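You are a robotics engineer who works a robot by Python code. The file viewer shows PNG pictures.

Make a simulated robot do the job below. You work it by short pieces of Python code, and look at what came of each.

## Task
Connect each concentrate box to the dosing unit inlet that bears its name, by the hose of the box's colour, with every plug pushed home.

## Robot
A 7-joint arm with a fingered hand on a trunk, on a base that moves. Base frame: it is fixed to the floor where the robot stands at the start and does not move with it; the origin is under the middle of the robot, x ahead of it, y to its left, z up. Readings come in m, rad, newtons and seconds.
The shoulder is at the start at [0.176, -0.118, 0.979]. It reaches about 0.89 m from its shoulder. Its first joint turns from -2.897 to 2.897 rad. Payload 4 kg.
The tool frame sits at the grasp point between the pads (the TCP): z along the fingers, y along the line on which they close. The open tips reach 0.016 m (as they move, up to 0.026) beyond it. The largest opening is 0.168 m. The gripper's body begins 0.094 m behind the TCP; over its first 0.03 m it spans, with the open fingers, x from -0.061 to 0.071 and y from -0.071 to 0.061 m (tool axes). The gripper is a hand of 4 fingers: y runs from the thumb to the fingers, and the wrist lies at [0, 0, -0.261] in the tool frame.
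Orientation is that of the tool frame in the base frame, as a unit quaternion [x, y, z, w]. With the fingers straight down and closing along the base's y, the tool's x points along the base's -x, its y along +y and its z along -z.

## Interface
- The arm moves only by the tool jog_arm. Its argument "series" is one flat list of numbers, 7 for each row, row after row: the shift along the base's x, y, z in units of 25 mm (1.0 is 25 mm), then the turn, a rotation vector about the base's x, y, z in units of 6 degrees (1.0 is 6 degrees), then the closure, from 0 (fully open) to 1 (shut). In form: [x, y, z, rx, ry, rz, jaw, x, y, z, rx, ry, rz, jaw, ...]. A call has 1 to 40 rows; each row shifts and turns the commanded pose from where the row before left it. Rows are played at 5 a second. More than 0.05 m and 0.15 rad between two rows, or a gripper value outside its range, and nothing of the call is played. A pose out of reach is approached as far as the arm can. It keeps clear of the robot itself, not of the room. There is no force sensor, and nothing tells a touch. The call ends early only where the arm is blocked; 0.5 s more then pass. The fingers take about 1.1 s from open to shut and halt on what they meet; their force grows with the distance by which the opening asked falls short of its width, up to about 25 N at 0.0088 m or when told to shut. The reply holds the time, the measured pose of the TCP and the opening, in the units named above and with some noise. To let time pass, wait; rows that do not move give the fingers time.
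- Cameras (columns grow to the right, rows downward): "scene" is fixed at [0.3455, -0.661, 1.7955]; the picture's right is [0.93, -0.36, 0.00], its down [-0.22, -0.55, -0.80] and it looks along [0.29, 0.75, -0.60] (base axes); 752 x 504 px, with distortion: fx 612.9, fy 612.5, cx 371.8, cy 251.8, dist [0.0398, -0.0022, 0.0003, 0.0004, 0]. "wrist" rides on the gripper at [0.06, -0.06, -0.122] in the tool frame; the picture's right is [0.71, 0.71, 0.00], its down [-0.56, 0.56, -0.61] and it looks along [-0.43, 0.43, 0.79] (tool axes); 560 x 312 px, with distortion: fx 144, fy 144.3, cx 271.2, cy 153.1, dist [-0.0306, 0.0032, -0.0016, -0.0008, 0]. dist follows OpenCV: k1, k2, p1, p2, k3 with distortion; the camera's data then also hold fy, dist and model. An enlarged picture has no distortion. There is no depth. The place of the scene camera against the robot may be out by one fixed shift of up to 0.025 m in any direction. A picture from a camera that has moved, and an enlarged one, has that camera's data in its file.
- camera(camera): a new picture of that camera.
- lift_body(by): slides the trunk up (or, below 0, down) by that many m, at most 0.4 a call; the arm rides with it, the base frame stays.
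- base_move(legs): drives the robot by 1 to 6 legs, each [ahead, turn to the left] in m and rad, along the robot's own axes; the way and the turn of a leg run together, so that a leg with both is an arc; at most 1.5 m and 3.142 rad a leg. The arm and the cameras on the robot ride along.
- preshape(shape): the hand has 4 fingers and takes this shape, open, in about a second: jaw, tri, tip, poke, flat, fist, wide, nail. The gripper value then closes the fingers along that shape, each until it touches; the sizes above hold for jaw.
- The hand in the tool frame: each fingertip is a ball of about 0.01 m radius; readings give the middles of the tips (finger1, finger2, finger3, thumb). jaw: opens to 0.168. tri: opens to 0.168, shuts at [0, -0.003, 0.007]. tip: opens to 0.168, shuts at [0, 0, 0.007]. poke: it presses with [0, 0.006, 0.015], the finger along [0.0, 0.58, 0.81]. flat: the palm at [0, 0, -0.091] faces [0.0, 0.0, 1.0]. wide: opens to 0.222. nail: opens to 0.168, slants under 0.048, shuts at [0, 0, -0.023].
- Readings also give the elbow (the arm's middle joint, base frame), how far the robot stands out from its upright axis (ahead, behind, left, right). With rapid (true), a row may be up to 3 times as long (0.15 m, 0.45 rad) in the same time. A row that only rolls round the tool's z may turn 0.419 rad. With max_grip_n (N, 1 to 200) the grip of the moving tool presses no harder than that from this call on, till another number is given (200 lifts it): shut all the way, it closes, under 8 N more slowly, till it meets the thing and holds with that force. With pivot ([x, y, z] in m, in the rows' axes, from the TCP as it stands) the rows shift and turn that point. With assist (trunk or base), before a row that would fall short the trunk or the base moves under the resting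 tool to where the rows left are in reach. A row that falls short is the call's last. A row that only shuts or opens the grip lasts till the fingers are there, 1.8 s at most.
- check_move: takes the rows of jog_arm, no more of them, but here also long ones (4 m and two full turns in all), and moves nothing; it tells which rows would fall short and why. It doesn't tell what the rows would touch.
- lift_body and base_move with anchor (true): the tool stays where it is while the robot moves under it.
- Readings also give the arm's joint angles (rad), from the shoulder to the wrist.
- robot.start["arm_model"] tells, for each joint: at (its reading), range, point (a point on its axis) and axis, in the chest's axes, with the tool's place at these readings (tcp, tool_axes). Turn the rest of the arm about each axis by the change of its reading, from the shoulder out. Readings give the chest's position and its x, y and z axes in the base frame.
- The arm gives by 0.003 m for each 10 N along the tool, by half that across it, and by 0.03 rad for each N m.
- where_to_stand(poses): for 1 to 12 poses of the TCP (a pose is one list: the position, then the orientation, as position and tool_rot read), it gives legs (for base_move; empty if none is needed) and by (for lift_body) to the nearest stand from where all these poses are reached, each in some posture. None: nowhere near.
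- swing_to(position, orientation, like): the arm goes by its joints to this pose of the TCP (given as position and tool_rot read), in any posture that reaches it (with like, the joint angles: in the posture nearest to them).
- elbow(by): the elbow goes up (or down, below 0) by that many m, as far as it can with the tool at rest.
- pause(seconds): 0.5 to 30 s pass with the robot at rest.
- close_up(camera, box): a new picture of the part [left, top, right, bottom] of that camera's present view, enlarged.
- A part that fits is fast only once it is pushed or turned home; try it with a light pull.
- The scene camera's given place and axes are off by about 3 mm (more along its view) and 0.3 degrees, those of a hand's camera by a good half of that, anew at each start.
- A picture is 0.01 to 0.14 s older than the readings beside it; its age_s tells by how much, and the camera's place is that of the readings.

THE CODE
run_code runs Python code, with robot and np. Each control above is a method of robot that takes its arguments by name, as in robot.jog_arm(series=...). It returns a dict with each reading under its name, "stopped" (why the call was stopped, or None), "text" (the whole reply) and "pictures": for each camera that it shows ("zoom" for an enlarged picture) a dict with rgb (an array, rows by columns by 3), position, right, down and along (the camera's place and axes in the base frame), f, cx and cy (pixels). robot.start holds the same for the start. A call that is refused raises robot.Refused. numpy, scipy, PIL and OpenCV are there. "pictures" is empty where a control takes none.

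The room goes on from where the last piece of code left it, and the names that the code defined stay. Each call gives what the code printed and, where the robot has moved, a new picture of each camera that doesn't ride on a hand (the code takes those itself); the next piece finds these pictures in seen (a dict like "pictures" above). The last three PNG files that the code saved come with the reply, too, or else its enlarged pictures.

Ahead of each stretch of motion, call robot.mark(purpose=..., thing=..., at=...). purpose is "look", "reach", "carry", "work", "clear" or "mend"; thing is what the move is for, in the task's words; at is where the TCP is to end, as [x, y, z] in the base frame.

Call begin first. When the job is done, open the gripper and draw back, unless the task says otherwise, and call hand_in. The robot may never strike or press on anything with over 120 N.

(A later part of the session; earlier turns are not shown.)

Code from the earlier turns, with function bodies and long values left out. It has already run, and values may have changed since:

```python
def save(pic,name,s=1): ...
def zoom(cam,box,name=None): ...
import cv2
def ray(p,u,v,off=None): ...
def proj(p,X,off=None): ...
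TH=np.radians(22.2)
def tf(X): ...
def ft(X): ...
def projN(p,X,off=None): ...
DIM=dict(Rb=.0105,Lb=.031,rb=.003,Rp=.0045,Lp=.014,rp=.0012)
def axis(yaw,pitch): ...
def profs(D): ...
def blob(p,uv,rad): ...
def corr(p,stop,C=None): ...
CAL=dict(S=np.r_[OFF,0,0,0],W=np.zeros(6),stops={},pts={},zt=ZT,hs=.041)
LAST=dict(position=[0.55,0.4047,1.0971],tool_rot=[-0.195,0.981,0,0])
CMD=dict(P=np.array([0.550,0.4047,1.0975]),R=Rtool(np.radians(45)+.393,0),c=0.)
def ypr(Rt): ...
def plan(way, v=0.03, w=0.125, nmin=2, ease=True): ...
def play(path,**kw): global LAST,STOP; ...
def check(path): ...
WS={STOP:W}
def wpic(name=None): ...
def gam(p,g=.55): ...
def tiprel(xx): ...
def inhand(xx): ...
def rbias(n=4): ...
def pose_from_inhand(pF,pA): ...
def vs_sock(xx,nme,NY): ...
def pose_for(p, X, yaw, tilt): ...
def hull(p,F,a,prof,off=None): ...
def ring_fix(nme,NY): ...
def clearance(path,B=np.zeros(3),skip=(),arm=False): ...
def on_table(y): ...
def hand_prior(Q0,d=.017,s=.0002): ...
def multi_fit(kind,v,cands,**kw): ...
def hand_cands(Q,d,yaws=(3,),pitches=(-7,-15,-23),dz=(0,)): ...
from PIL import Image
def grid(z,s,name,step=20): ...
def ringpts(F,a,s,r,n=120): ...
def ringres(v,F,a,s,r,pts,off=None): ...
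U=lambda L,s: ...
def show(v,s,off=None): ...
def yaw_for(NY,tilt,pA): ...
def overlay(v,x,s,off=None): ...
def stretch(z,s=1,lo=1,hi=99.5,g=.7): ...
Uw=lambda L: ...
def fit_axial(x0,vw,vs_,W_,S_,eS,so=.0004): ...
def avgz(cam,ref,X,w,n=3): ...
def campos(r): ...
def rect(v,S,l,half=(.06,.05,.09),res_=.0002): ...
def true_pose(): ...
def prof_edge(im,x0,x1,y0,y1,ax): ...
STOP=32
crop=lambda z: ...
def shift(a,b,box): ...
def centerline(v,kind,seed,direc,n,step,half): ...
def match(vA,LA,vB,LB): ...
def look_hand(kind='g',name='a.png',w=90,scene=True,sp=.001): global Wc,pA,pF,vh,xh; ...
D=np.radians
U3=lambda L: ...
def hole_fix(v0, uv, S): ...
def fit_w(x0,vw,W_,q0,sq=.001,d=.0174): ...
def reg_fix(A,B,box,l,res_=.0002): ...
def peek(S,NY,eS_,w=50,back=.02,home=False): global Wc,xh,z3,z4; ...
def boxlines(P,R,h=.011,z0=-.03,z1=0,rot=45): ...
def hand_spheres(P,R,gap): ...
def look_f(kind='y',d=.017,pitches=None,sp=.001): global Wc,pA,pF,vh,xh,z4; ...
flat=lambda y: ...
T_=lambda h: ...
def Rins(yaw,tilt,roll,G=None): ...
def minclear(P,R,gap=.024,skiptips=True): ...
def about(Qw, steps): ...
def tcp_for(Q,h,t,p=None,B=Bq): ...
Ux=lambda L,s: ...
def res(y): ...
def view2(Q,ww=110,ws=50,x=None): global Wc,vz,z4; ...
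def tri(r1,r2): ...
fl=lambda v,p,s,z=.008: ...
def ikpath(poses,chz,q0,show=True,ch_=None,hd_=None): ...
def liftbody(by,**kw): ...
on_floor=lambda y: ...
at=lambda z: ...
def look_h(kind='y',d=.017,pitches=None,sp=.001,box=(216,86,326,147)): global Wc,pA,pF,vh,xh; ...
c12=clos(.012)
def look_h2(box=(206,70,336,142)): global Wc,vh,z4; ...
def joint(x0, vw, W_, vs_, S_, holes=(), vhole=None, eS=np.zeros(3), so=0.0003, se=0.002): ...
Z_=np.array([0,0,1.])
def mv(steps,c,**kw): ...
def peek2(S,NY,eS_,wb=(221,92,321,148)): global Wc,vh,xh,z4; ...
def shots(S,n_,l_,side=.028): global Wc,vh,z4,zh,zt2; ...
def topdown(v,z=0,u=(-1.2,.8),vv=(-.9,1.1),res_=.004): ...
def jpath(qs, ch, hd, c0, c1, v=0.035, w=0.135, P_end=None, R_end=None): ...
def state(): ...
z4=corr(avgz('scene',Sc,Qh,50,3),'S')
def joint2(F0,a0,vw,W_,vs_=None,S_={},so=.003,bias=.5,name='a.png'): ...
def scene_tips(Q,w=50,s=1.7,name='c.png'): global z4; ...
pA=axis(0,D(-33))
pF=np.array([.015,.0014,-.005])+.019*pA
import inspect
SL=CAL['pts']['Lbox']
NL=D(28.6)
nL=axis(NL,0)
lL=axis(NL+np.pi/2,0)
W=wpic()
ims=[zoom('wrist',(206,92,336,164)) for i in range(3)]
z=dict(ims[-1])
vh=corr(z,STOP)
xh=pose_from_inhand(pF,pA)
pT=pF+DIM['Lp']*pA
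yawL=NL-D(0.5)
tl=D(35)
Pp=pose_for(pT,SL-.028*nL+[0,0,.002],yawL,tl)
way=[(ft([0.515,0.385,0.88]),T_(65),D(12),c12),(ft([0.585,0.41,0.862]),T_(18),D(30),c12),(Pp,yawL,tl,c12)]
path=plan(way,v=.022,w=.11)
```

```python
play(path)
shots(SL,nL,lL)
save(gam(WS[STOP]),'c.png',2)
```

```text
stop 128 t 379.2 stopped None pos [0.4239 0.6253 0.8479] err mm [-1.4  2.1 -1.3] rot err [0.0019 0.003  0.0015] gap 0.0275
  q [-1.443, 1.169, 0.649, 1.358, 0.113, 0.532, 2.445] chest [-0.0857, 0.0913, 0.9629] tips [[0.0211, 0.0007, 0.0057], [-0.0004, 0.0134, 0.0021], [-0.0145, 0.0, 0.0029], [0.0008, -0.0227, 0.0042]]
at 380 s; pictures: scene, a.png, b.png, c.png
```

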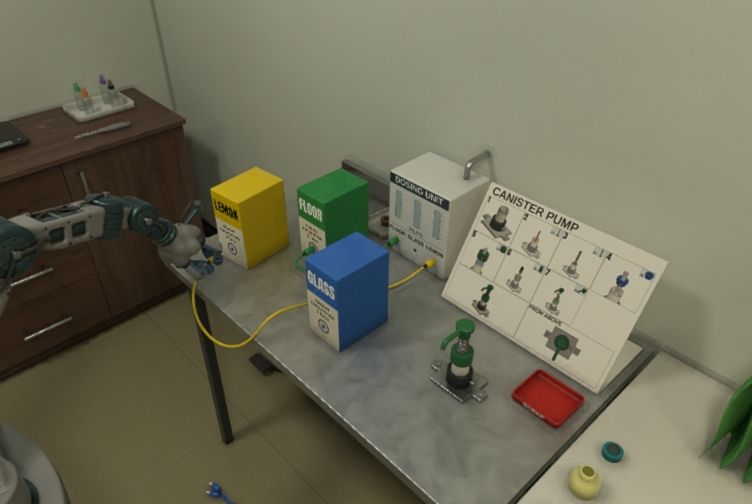

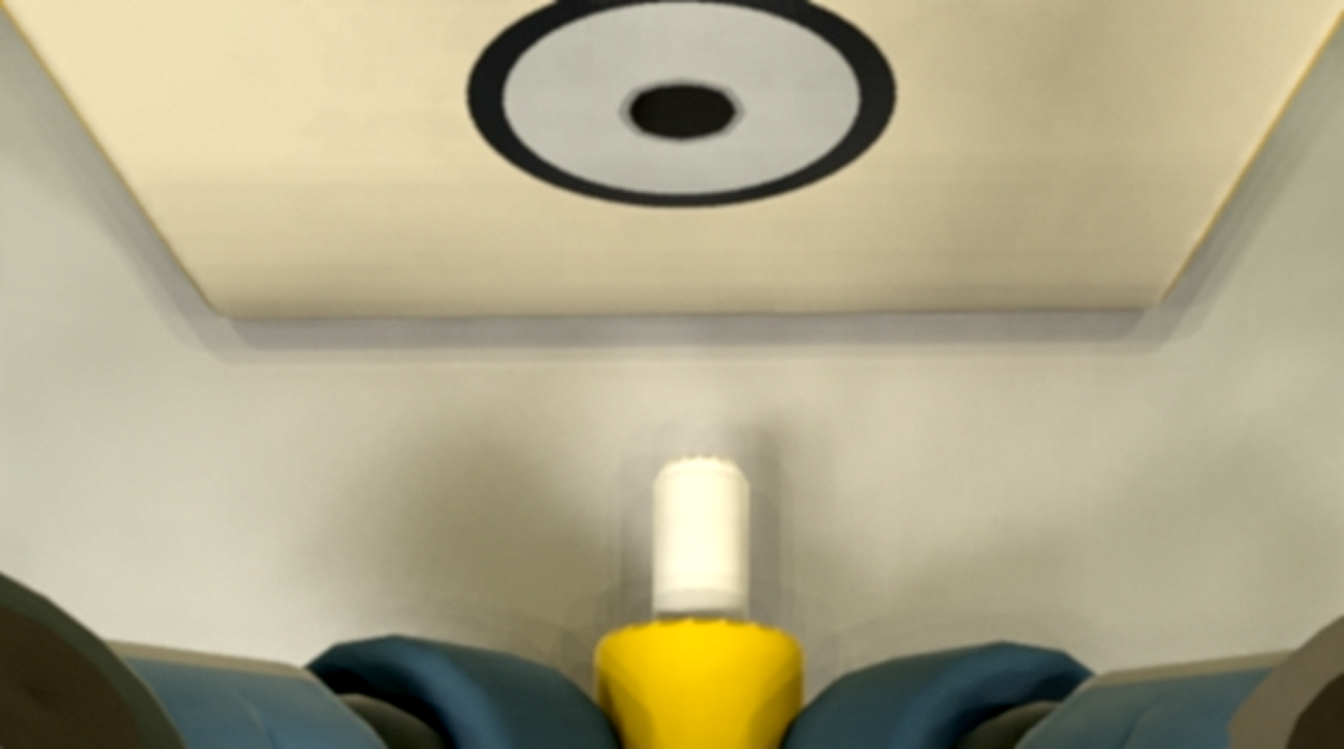

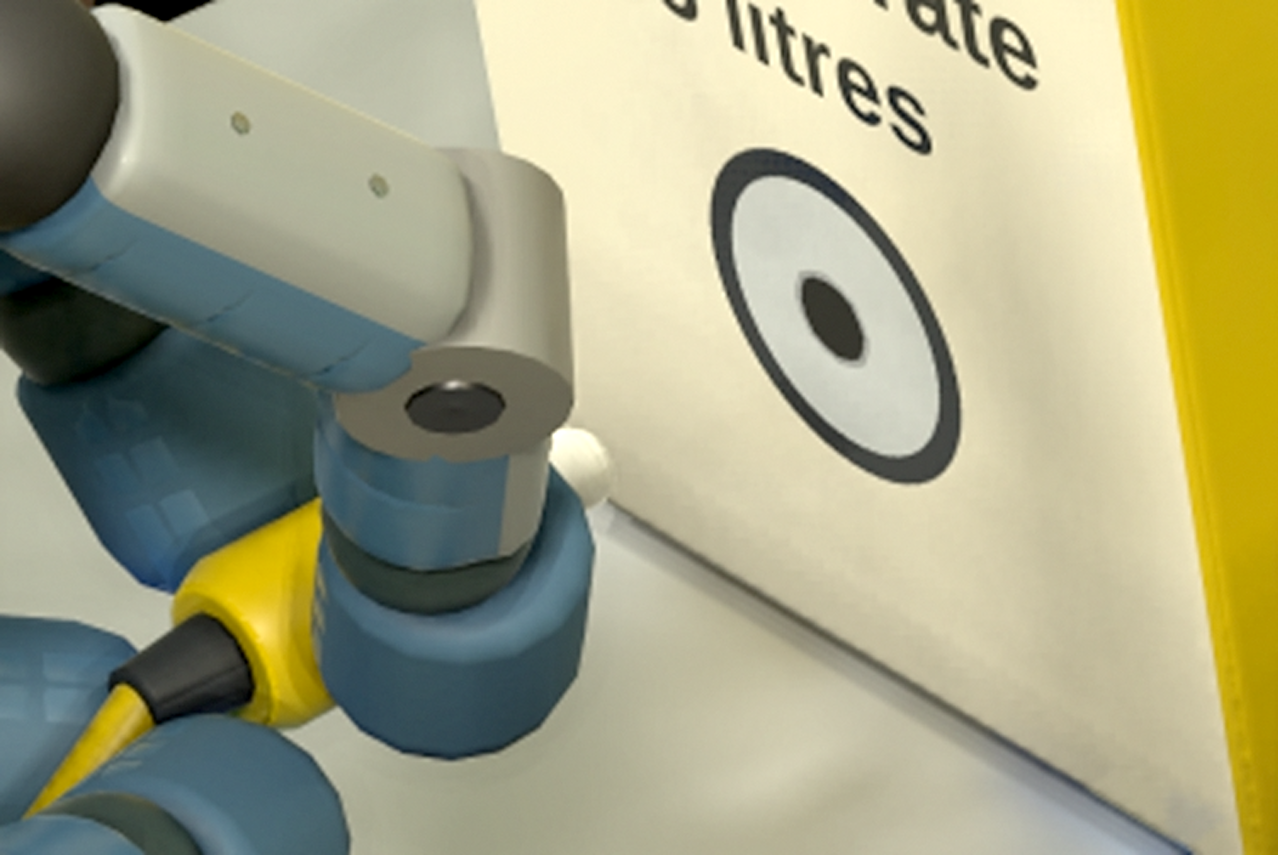

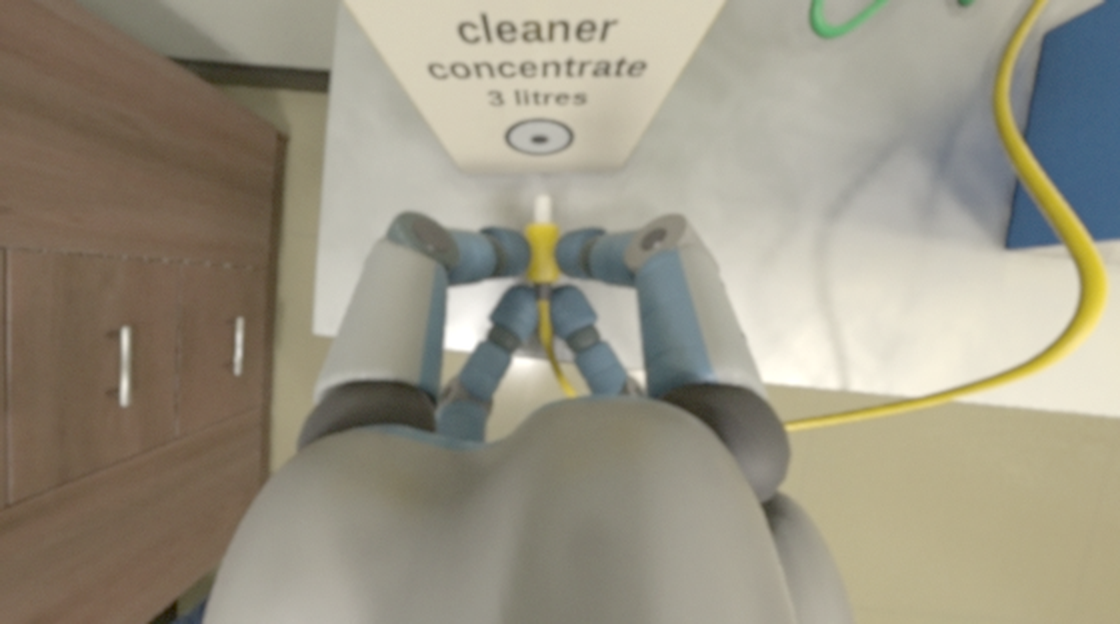

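```python
def wz(box,n=3):
    ims=[zoom('wrist',box) for i in range(n)]; z=dict(ims[-1]); z['rgb']=np.mean([np.asarray(i['rgb'],float) for i in ims],0); return z
zp_raw=wz((206,92,336,164))
ring_fix('Lbox',NL); print(CAL['stops'][STOP])
vp=corr(zp_raw,STOP); Image.fromarray(stretch(vp,2,g=.8)).save('a.png')
xh=pose_from_inhand(pF,pA); vs_sock(xh,'Lbox',NL)
Image.fromarray(overlay(vp,xh,2.)).save('b.png')
hs=Ux([(832,318)],1.7)[0]; hb,_=blob(z4,hs,18); o,d=ray(z4,*hb); eS=(SL-o)-d*((SL-o)@d); print(hb,proj(z4,SL),eS*1e3)
Image.fromarray(overlay(z4,xh,1.7,eS)).save('c.png')
import types
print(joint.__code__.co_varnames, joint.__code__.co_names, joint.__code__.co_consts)
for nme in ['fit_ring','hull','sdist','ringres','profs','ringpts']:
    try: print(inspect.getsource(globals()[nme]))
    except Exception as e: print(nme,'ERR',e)
```

```text
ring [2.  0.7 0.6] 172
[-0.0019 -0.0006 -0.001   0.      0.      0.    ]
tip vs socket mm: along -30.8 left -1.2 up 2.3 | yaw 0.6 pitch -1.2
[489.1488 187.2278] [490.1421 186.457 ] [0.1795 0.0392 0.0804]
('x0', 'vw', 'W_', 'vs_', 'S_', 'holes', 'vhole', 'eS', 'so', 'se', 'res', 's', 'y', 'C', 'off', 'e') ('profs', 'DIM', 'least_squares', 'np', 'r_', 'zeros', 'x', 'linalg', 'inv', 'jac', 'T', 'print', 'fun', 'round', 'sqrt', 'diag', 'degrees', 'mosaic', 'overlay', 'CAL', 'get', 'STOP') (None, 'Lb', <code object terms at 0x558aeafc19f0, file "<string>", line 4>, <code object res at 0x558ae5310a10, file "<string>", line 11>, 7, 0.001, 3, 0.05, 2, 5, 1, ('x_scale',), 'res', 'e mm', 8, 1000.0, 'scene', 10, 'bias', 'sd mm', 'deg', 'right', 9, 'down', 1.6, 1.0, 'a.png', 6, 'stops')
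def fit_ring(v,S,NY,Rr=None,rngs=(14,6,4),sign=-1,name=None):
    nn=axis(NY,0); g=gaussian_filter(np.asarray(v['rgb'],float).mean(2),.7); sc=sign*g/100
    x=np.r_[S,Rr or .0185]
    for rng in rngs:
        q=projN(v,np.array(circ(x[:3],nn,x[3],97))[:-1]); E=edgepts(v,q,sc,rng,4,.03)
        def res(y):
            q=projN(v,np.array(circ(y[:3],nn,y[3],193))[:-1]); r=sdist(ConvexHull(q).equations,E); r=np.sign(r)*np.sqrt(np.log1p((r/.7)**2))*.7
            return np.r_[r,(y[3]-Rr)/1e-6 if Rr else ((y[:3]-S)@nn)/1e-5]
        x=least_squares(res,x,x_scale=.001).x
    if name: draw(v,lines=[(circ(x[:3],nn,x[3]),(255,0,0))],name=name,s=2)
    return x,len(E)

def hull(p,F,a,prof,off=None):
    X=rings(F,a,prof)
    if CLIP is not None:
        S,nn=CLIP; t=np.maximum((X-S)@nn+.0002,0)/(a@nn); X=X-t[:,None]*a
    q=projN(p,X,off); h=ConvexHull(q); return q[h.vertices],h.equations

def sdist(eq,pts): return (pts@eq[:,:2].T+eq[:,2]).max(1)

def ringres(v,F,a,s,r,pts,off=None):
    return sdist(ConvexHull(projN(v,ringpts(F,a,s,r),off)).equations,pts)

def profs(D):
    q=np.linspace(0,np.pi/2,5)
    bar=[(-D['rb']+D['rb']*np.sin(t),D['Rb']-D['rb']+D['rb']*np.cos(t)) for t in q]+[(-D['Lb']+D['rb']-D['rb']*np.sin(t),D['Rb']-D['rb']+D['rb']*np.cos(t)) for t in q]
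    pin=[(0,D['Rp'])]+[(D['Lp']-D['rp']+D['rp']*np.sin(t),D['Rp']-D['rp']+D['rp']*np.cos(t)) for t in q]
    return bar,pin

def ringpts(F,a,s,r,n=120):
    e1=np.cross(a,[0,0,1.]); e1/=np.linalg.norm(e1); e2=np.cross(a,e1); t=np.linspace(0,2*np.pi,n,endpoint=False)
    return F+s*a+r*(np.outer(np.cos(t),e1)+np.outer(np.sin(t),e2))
at 380 s; pictures: a.png, b.png, c.png
```

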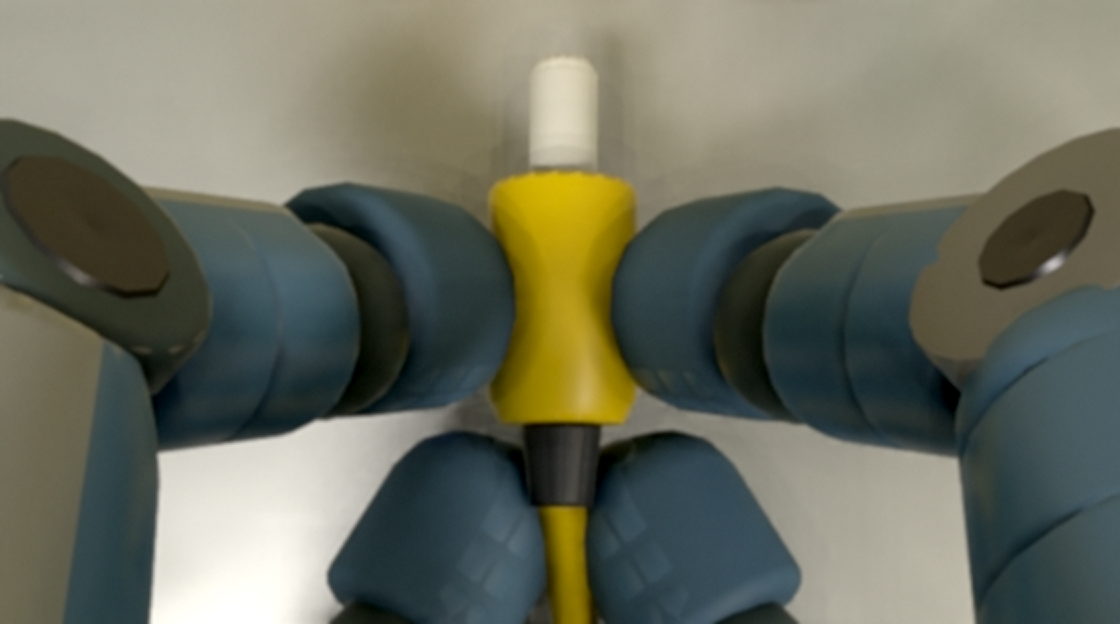

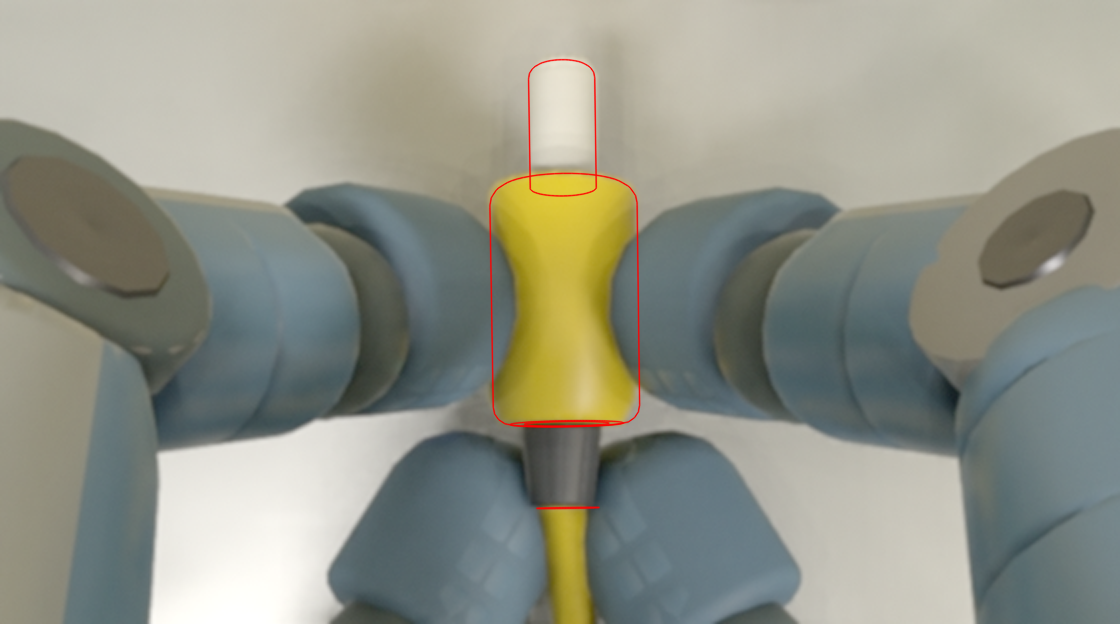

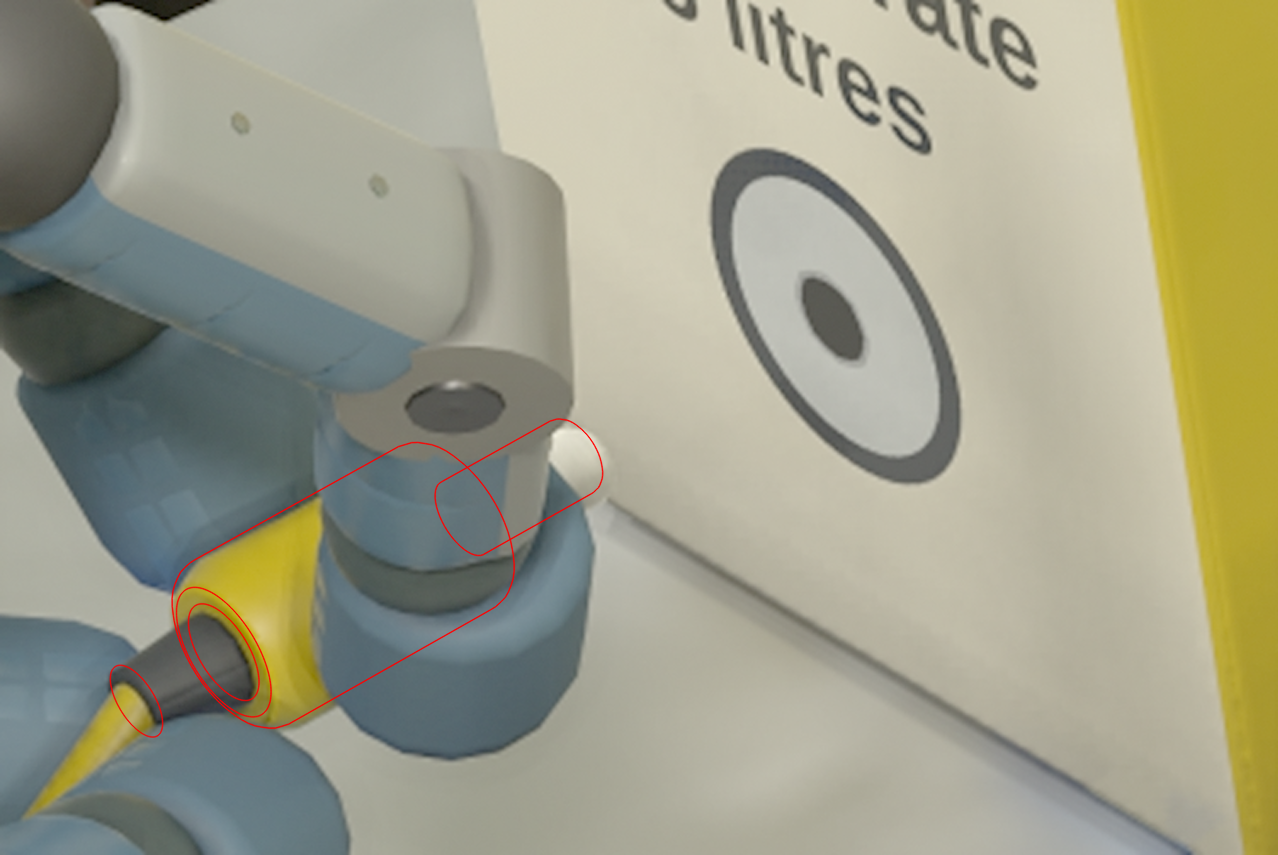

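```python
W_={'pin':Ux([(531,90),(531,140),(598,90),(598,140),(565,56),(540,62),(590,62)],2.),
    'sil':Ux([(490,205),(636,205),(500,181),(627,181),(563,172),(491,395),(635,395),(505,422),(620,422)],2.)}
S_={'pin':Ux([(575,427),(596,434),(610,460),(612,480),(603,499),(590,507),(558,431)],1.7),
    'sil':Ux([(318,499),(260,528),(200,561),(177,588),(174,612),(280,727),(310,718),(330,707),(245,720)],1.7),
    'base':Ux([(205,613),(232,632),(250,665),(250,697)],1.7)}
xj,off=joint2(xh[:3],axis(*xh[3:5]),vp,W_,z4,S_,so=.0003)
vs_sock(xj,'Lbox',NL); pF,pA=inhand(xj); tiprel(xj)
```

```text
rms 0.77 scene off [ 0.  -0.1] bias [0.5 0.2] sd mm [0.12 0.12 0.39]
tip vs socket mm: along -30.4 left -1.9 up 1.5 | yaw -1.4 pitch -0.9
in hand: F [ 0.0273  0.0014 -0.0186] yaw -1.2 pitch -35.6
  tip along -0.0177 lat -0.0171 up 0.0029
  tip along -0.0396 lat -0.0112 up -0.0082
  tip along -0.0398 lat 0.0082 up -0.0091
  tip along -0.0173 lat 0.0138 up 0.0055
at 380 s; pictures: a.png
```

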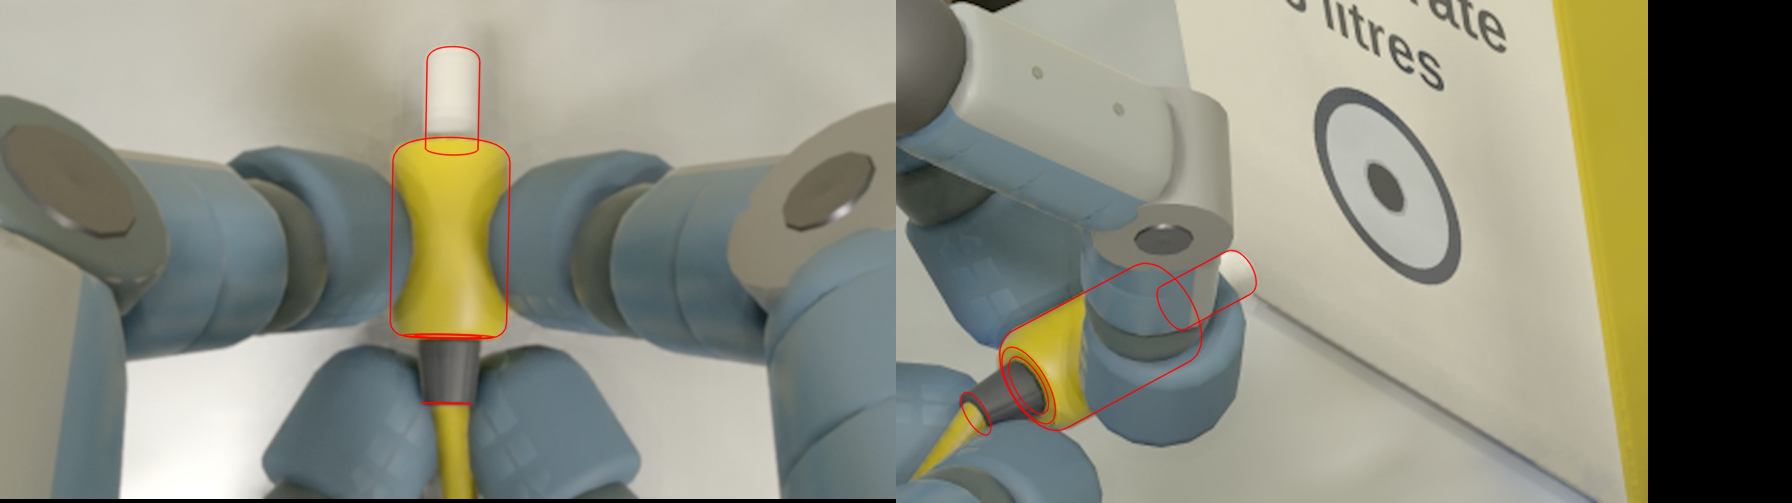

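```python
robot.mark(purpose='work',thing='push the yellow plug into the LEMON box',at=[float(v) for v in CMD['P']+.044*nL])
Tt=xj[:3]+DIM['Lp']*axis(*xj[3:5]); P_,R_=true_pose(); Tc=Tt-(P_-CMD['P'])
h0=np.degrees(ypr(CMD['R'])[0]-TH); t0=np.degrees(ypr(CMD['R'])[1]); print(h0,t0)
st=[(a*1e-3*nL+l*1e-3*lL+z*1e-3*Z_,h0+dh,t0+dt,c12) for a,l,z,dh,dt in [(7,.9,-.6,.3,.2),(15,1.6,-1.1,.6,.4),(22,1.8,-1.3,.7,.5),(26,1.8,-1.3,.7,.5)]]
play(about(Tc,st))
shots(SL,nL,lL); ring_fix('Lbox',NL)
xh=pose_from_inhand(pF,pA); vs_sock(xh,'Lbox',NL)
```

```text
5.900000000000002 35.0
stop 129 t 380.9 stopped None pos [0.4477 0.6393 0.8467] err mm [ 0.1  2.6 -0.8] rot err [0.0026 0.0093 0.0029] gap 0.0275
  q [-1.365, 1.093, 0.709, 1.267, 0.105, 0.559, 2.44] chest [-0.0857, 0.0913, 0.9629] tips [[0.0211, 0.0007, 0.0057], [-0.0004, 0.0134, 0.0021], [-0.0145, 0.0, 0.0029], [0.0008, -0.0227, 0.0042]]
ring [  3.9   2.6 -19.3] 19
tip vs socket mm: along 1.1 left 0.4 up 1.7 | yaw -0.8 pitch -0.5
at 383 s; pictures: scene, a.png, b.png, c.png
```

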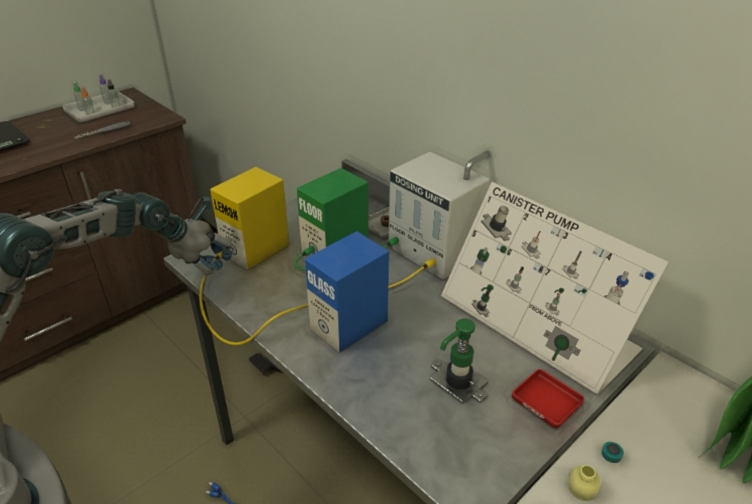

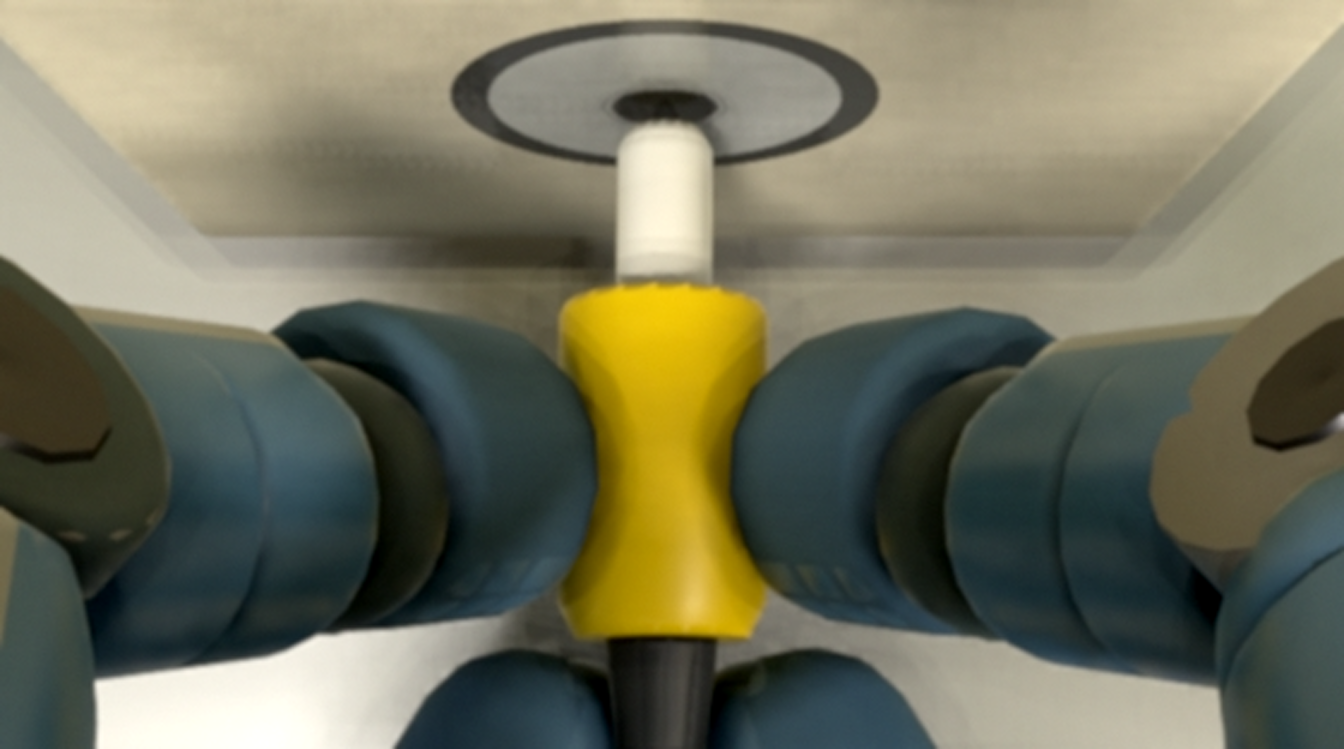

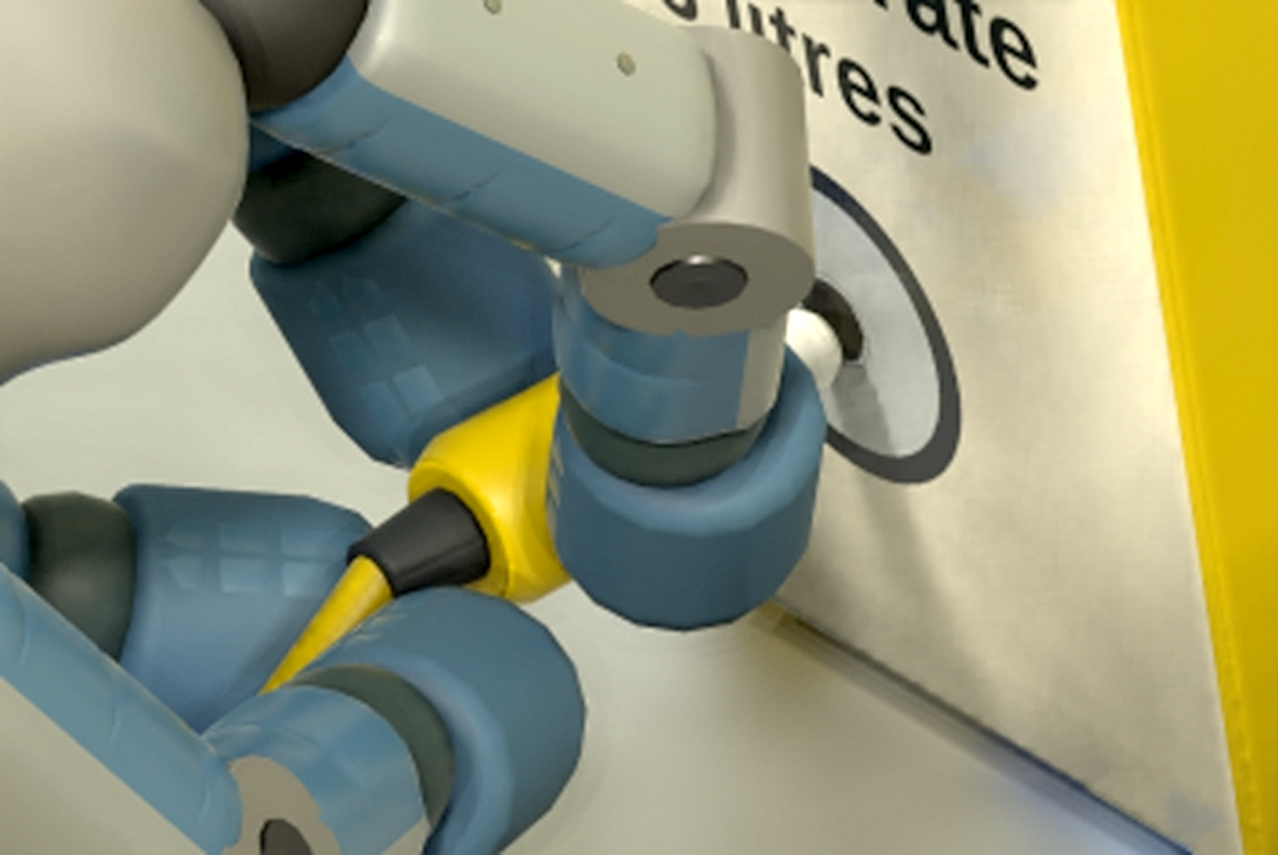

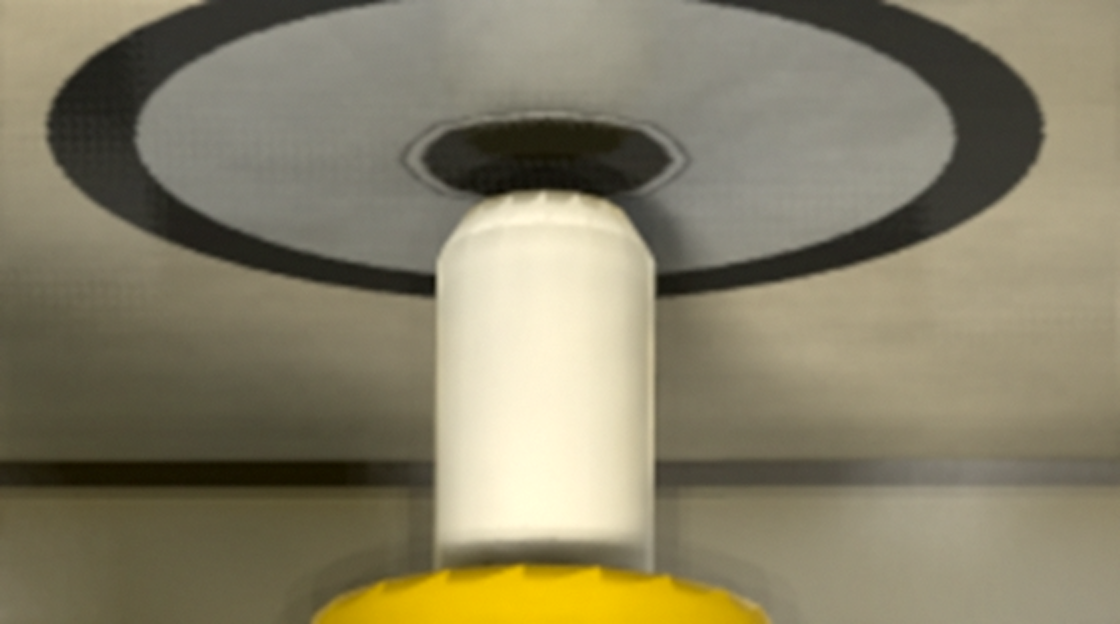

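```python
def uncorr_fix(pics,hole_pic,uv,S):
    pass
CAL['stops'].pop(STOP,None)
zp_raw=wz((206,92,336,164)); zt_raw=avgz('wrist',corr(WS[STOP],STOP),SL-.003*nL,40,3)
Image.fromarray(stretch(zt_raw,2,g=.9)).save('c.png')
vt=hole_fix(zt_raw,Ux([(547,158)],2.)[0],SL)
vp=corr(zp_raw,STOP)
xh=pose_from_inhand(pF,pA); vs_sock(xh,'Lbox',NL)
S_={'pin':Ux([(800,309),(822,316),(837,338),(841,360),(834,380),(822,388)],1.7),
    'sil':Ux([(557,376),(500,404),(437,436),(413,465),(409,492),(520,602),(548,595),(568,581),(485,596)],1.7),
    'base':Ux([(441,490),(468,508),(486,540),(487,572)],1.7)}
xj,off=joint2(xh[:3],axis(*xh[3:5]),vp,W_,z4,S_,so=.0003)
vs_sock(xj,'Lbox',NL); inhand(xj)
Image.fromarray(overlay(z4,xj,1.7,off)).save('b.png')
Image.fromarray(overlay(vt,xj,2.)).save('c.png')
```

```text
hole fix mm [-2.  -1.8 -0.9]
tip vs socket mm: along -2.7 left 0.1 up 0.4 | yaw -0.8 pitch -0.5
rms 0.96 scene off [-0.1 -0.2] bias [0.7 0.6] sd mm [0.13 0.12 0.39]
tip vs socket mm: along -2.4 left -0.3 up -1.0 | yaw -0.9 pitch -1.4
in hand: F [ 0.0268  0.001  -0.0198] yaw -1.4 pitch -36.5
at 383 s; pictures: a.png, b.png, c.png
```

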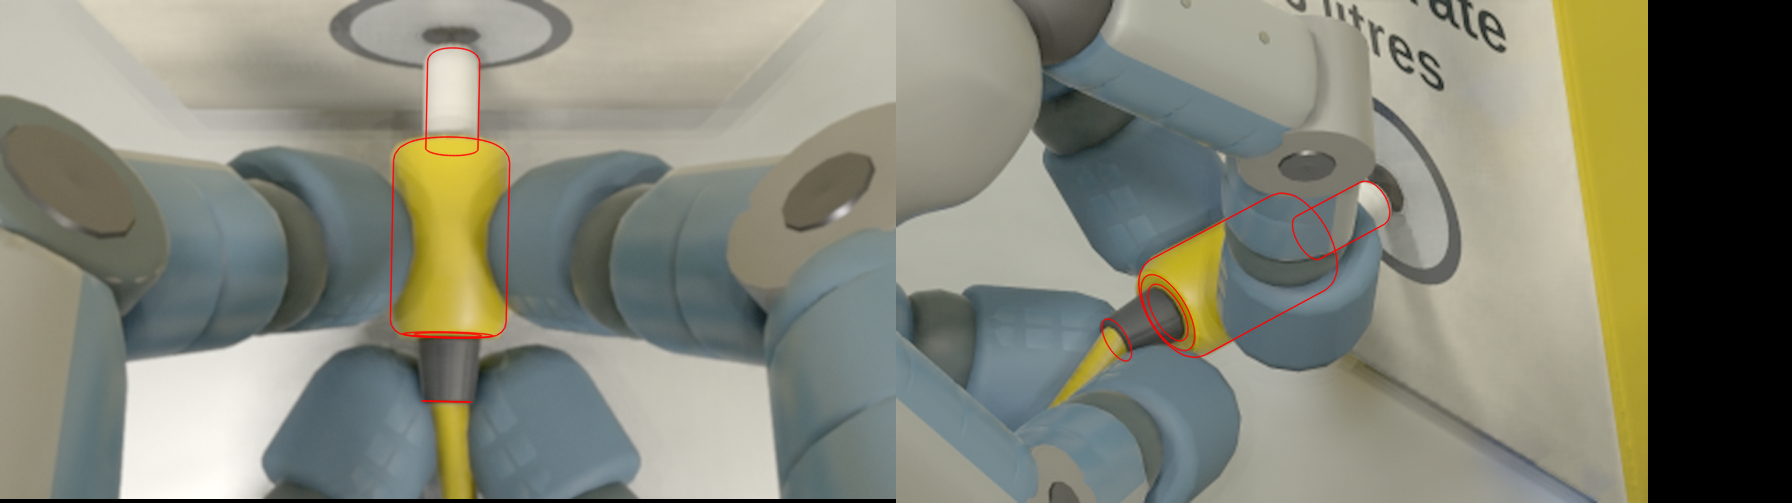

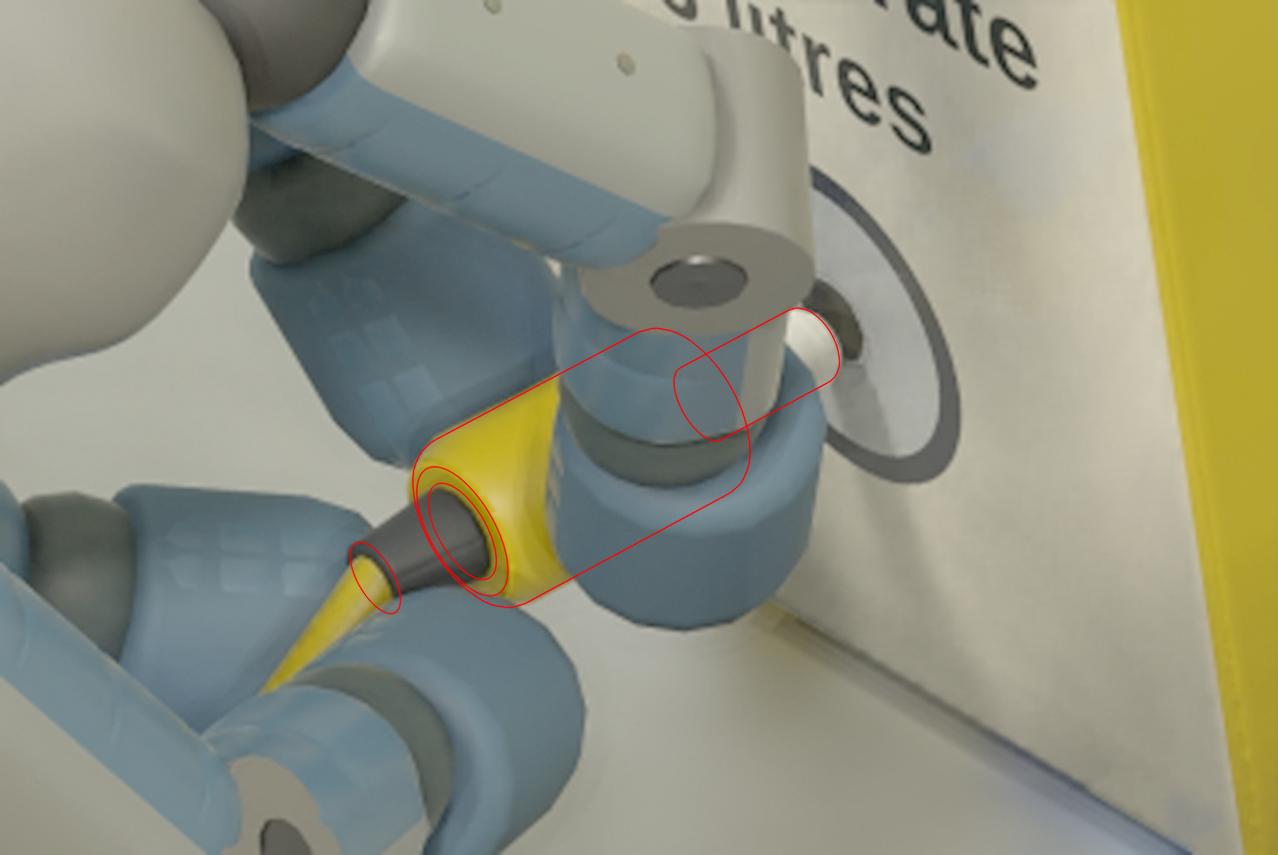

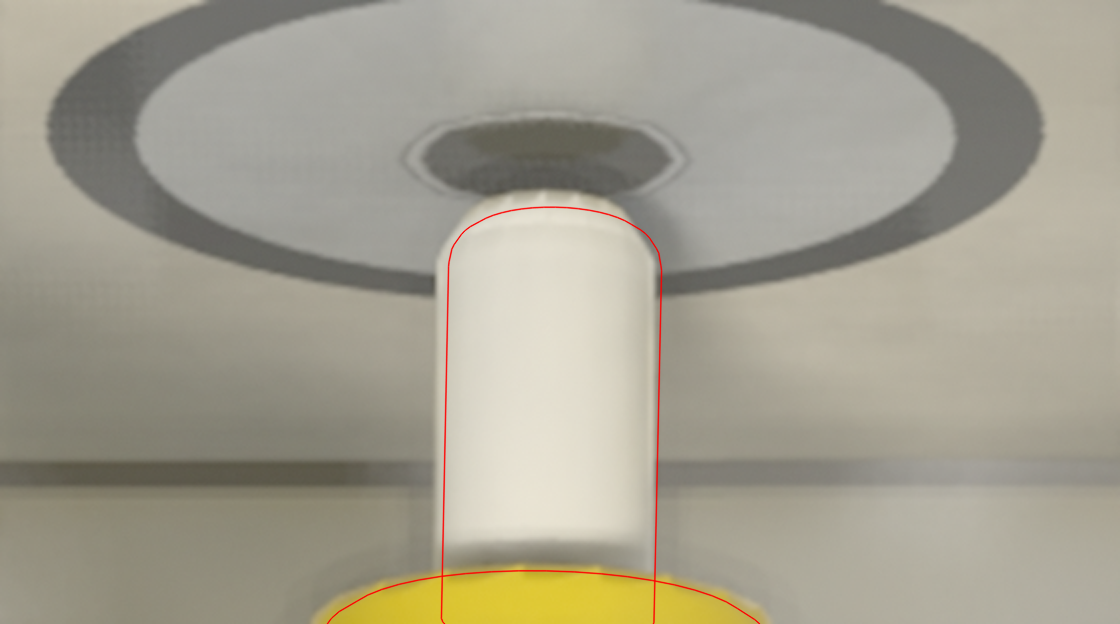

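```python
def sc_px(X,v=None,off=None,s=1.7): 
    v=z4 if v is None else v
    return (proj(v,X,off)+.5)*s-.5
h_=sc_px(SL); print('hole',h_,'per mm along',sc_px(SL+.001*nL)-h_,'left',sc_px(SL+.001*lL)-h_,'up',sc_px(SL+[0,0,.001])-h_, z4['f'])
Tj=xj[:3]+DIM['Lp']*axis(*xj[3:5]); print('tip',sc_px(Tj,off=off), (Tj-SL)*1e3, off*1e3)
# picture with the socket's axis tube drawn
im=stretch(z4,1.7,g=.8)
x0=np.r_[SL-(DIM['Lp']+.0024)*nL,NL,0.]
for q in profs(DIM):
    L=hull(z4,x0[:3],nL,q,eS*-1)[0]; cv2.polylines(im,[np.round(((L+.5)*1.7-.5)*16).astype(np.int32)],True,(0,255,0),1,cv2.LINE_AA,4)
L=projN(z4,ringpts(SL,nL,0,.0045),-eS); cv2.polylines(im,[np.round(((L+.5)*1.7-.5)*16).astype(np.int32)],True,(255,0,0),1,cv2.LINE_AA,4)
Image.fromarray(cv2.resize(im[200:660,380:1000],None,fx=2,fy=2,interpolation=cv2.INTER_CUBIC)).save('a.png')
```

```text
hole [833.5916 317.3269] per mm along [ 8.2237 -4.7371] left [-6.801  -4.0011] up [-1.4023 -8.4743] 9791.7
tip [817.8687 340.4977] [-1.9756 -1.4258 -1.0382] [-0.0218  0.1107  0.1287]
at 383 s; pictures: a.png
```

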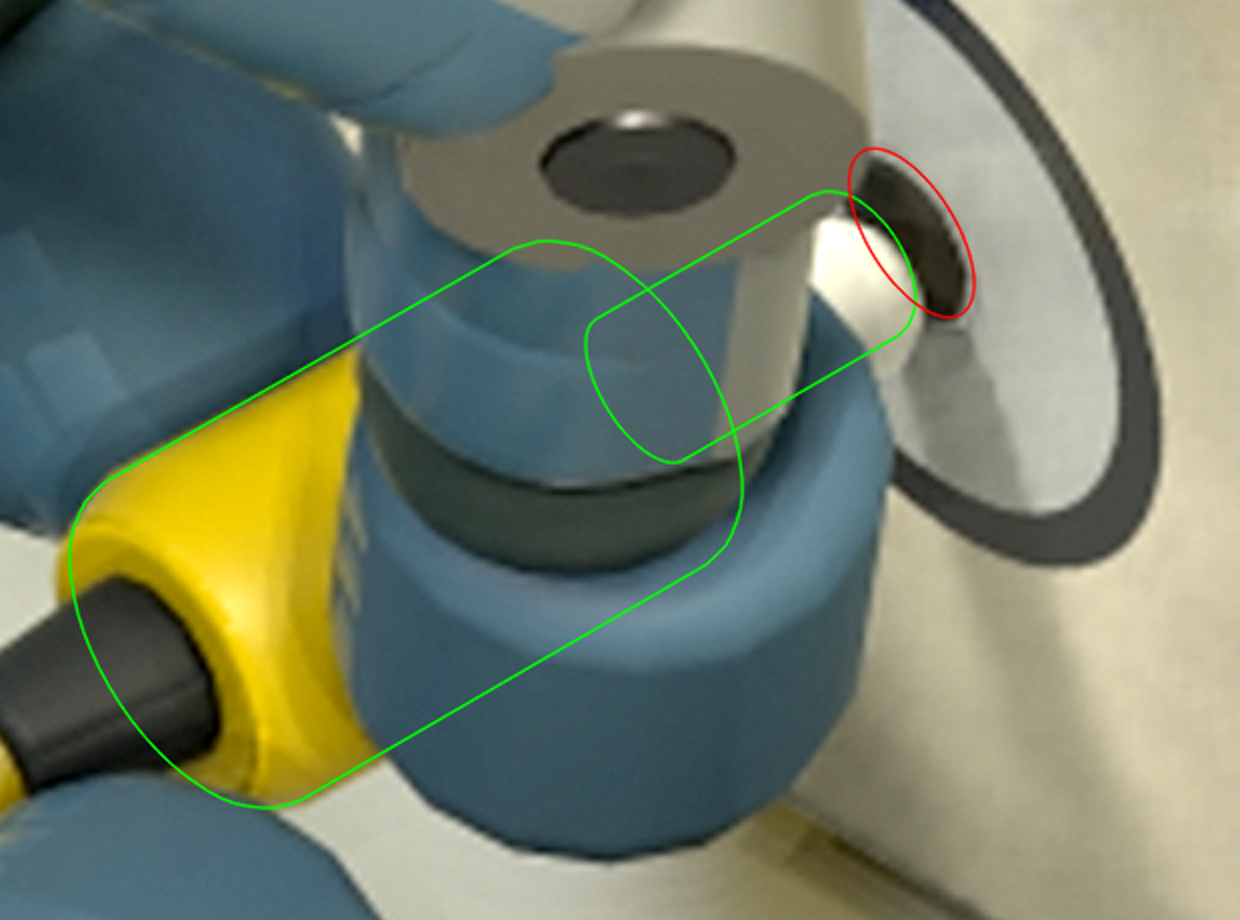

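```python
def axis_view(S,n_,along,off,name='b.png',box=(380,200,1000,660)):
    im=stretch(z4,1.7,g=.8)
    for q in profs(DIM):
        L=hull(z4,S+(along*1e-3-DIM['Lp'])*n_,n_,q,off)[0]; cv2.polylines(im,[np.round(((L+.5)*1.7-.5)*16).astype(np.int32)],True,(0,255,0),1,cv2.LINE_AA,4)
    L=projN(z4,ringpts(S,n_,0,.0045),off); cv2.polylines(im,[np.round(((L+.5)*1.7-.5)*16).astype(np.int32)],True,(255,0,0),1,cv2.LINE_AA,4)
    Image.fromarray(cv2.resize(im[box[1]:box[3],box[0]:box[2]],None,fx=2,fy=2,interpolation=cv2.INTER_CUBIC)).save(name)
Tt=SL-.0024*nL-[0,0,.0015]; P_,R_=true_pose(); Tc=Tt-(P_-CMD['P'])
h0=np.degrees(ypr(CMD['R'])[0]-TH); t0=np.degrees(ypr(CMD['R'])[1])
st=[(a*1e-3*nL+l*1e-3*lL+z*1e-3*Z_,h0+dh,t0+dt,c12) for a,l,z,dh,dt in [(.2,0,1.0,.2,1),(.8,0,1.5,.3,1.8)]]
play(about(Tc,st))
shots(SL,nL,lL); axis_view(SL,nL,-1.5,eS)
```

```text
stop 130 t 383.5 stopped None pos [0.4487 0.6388 0.8443] err mm [ 0.3  1.9 -3.2] rot err [-0.007   0.0092 -0.0063] gap 0.0275
  q [-1.386, 1.11, 0.707, 1.288, 0.113, 0.51, 2.435] chest [-0.0855, 0.0914, 0.9629] tips [[0.0211, 0.0007, 0.0057], [-0.0004, 0.0134, 0.0021], [-0.0145, 0.0, 0.0029], [0.0008, -0.0227, 0.0042]]
at 384 s; pictures: scene, a.png, c.png, b.png
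```

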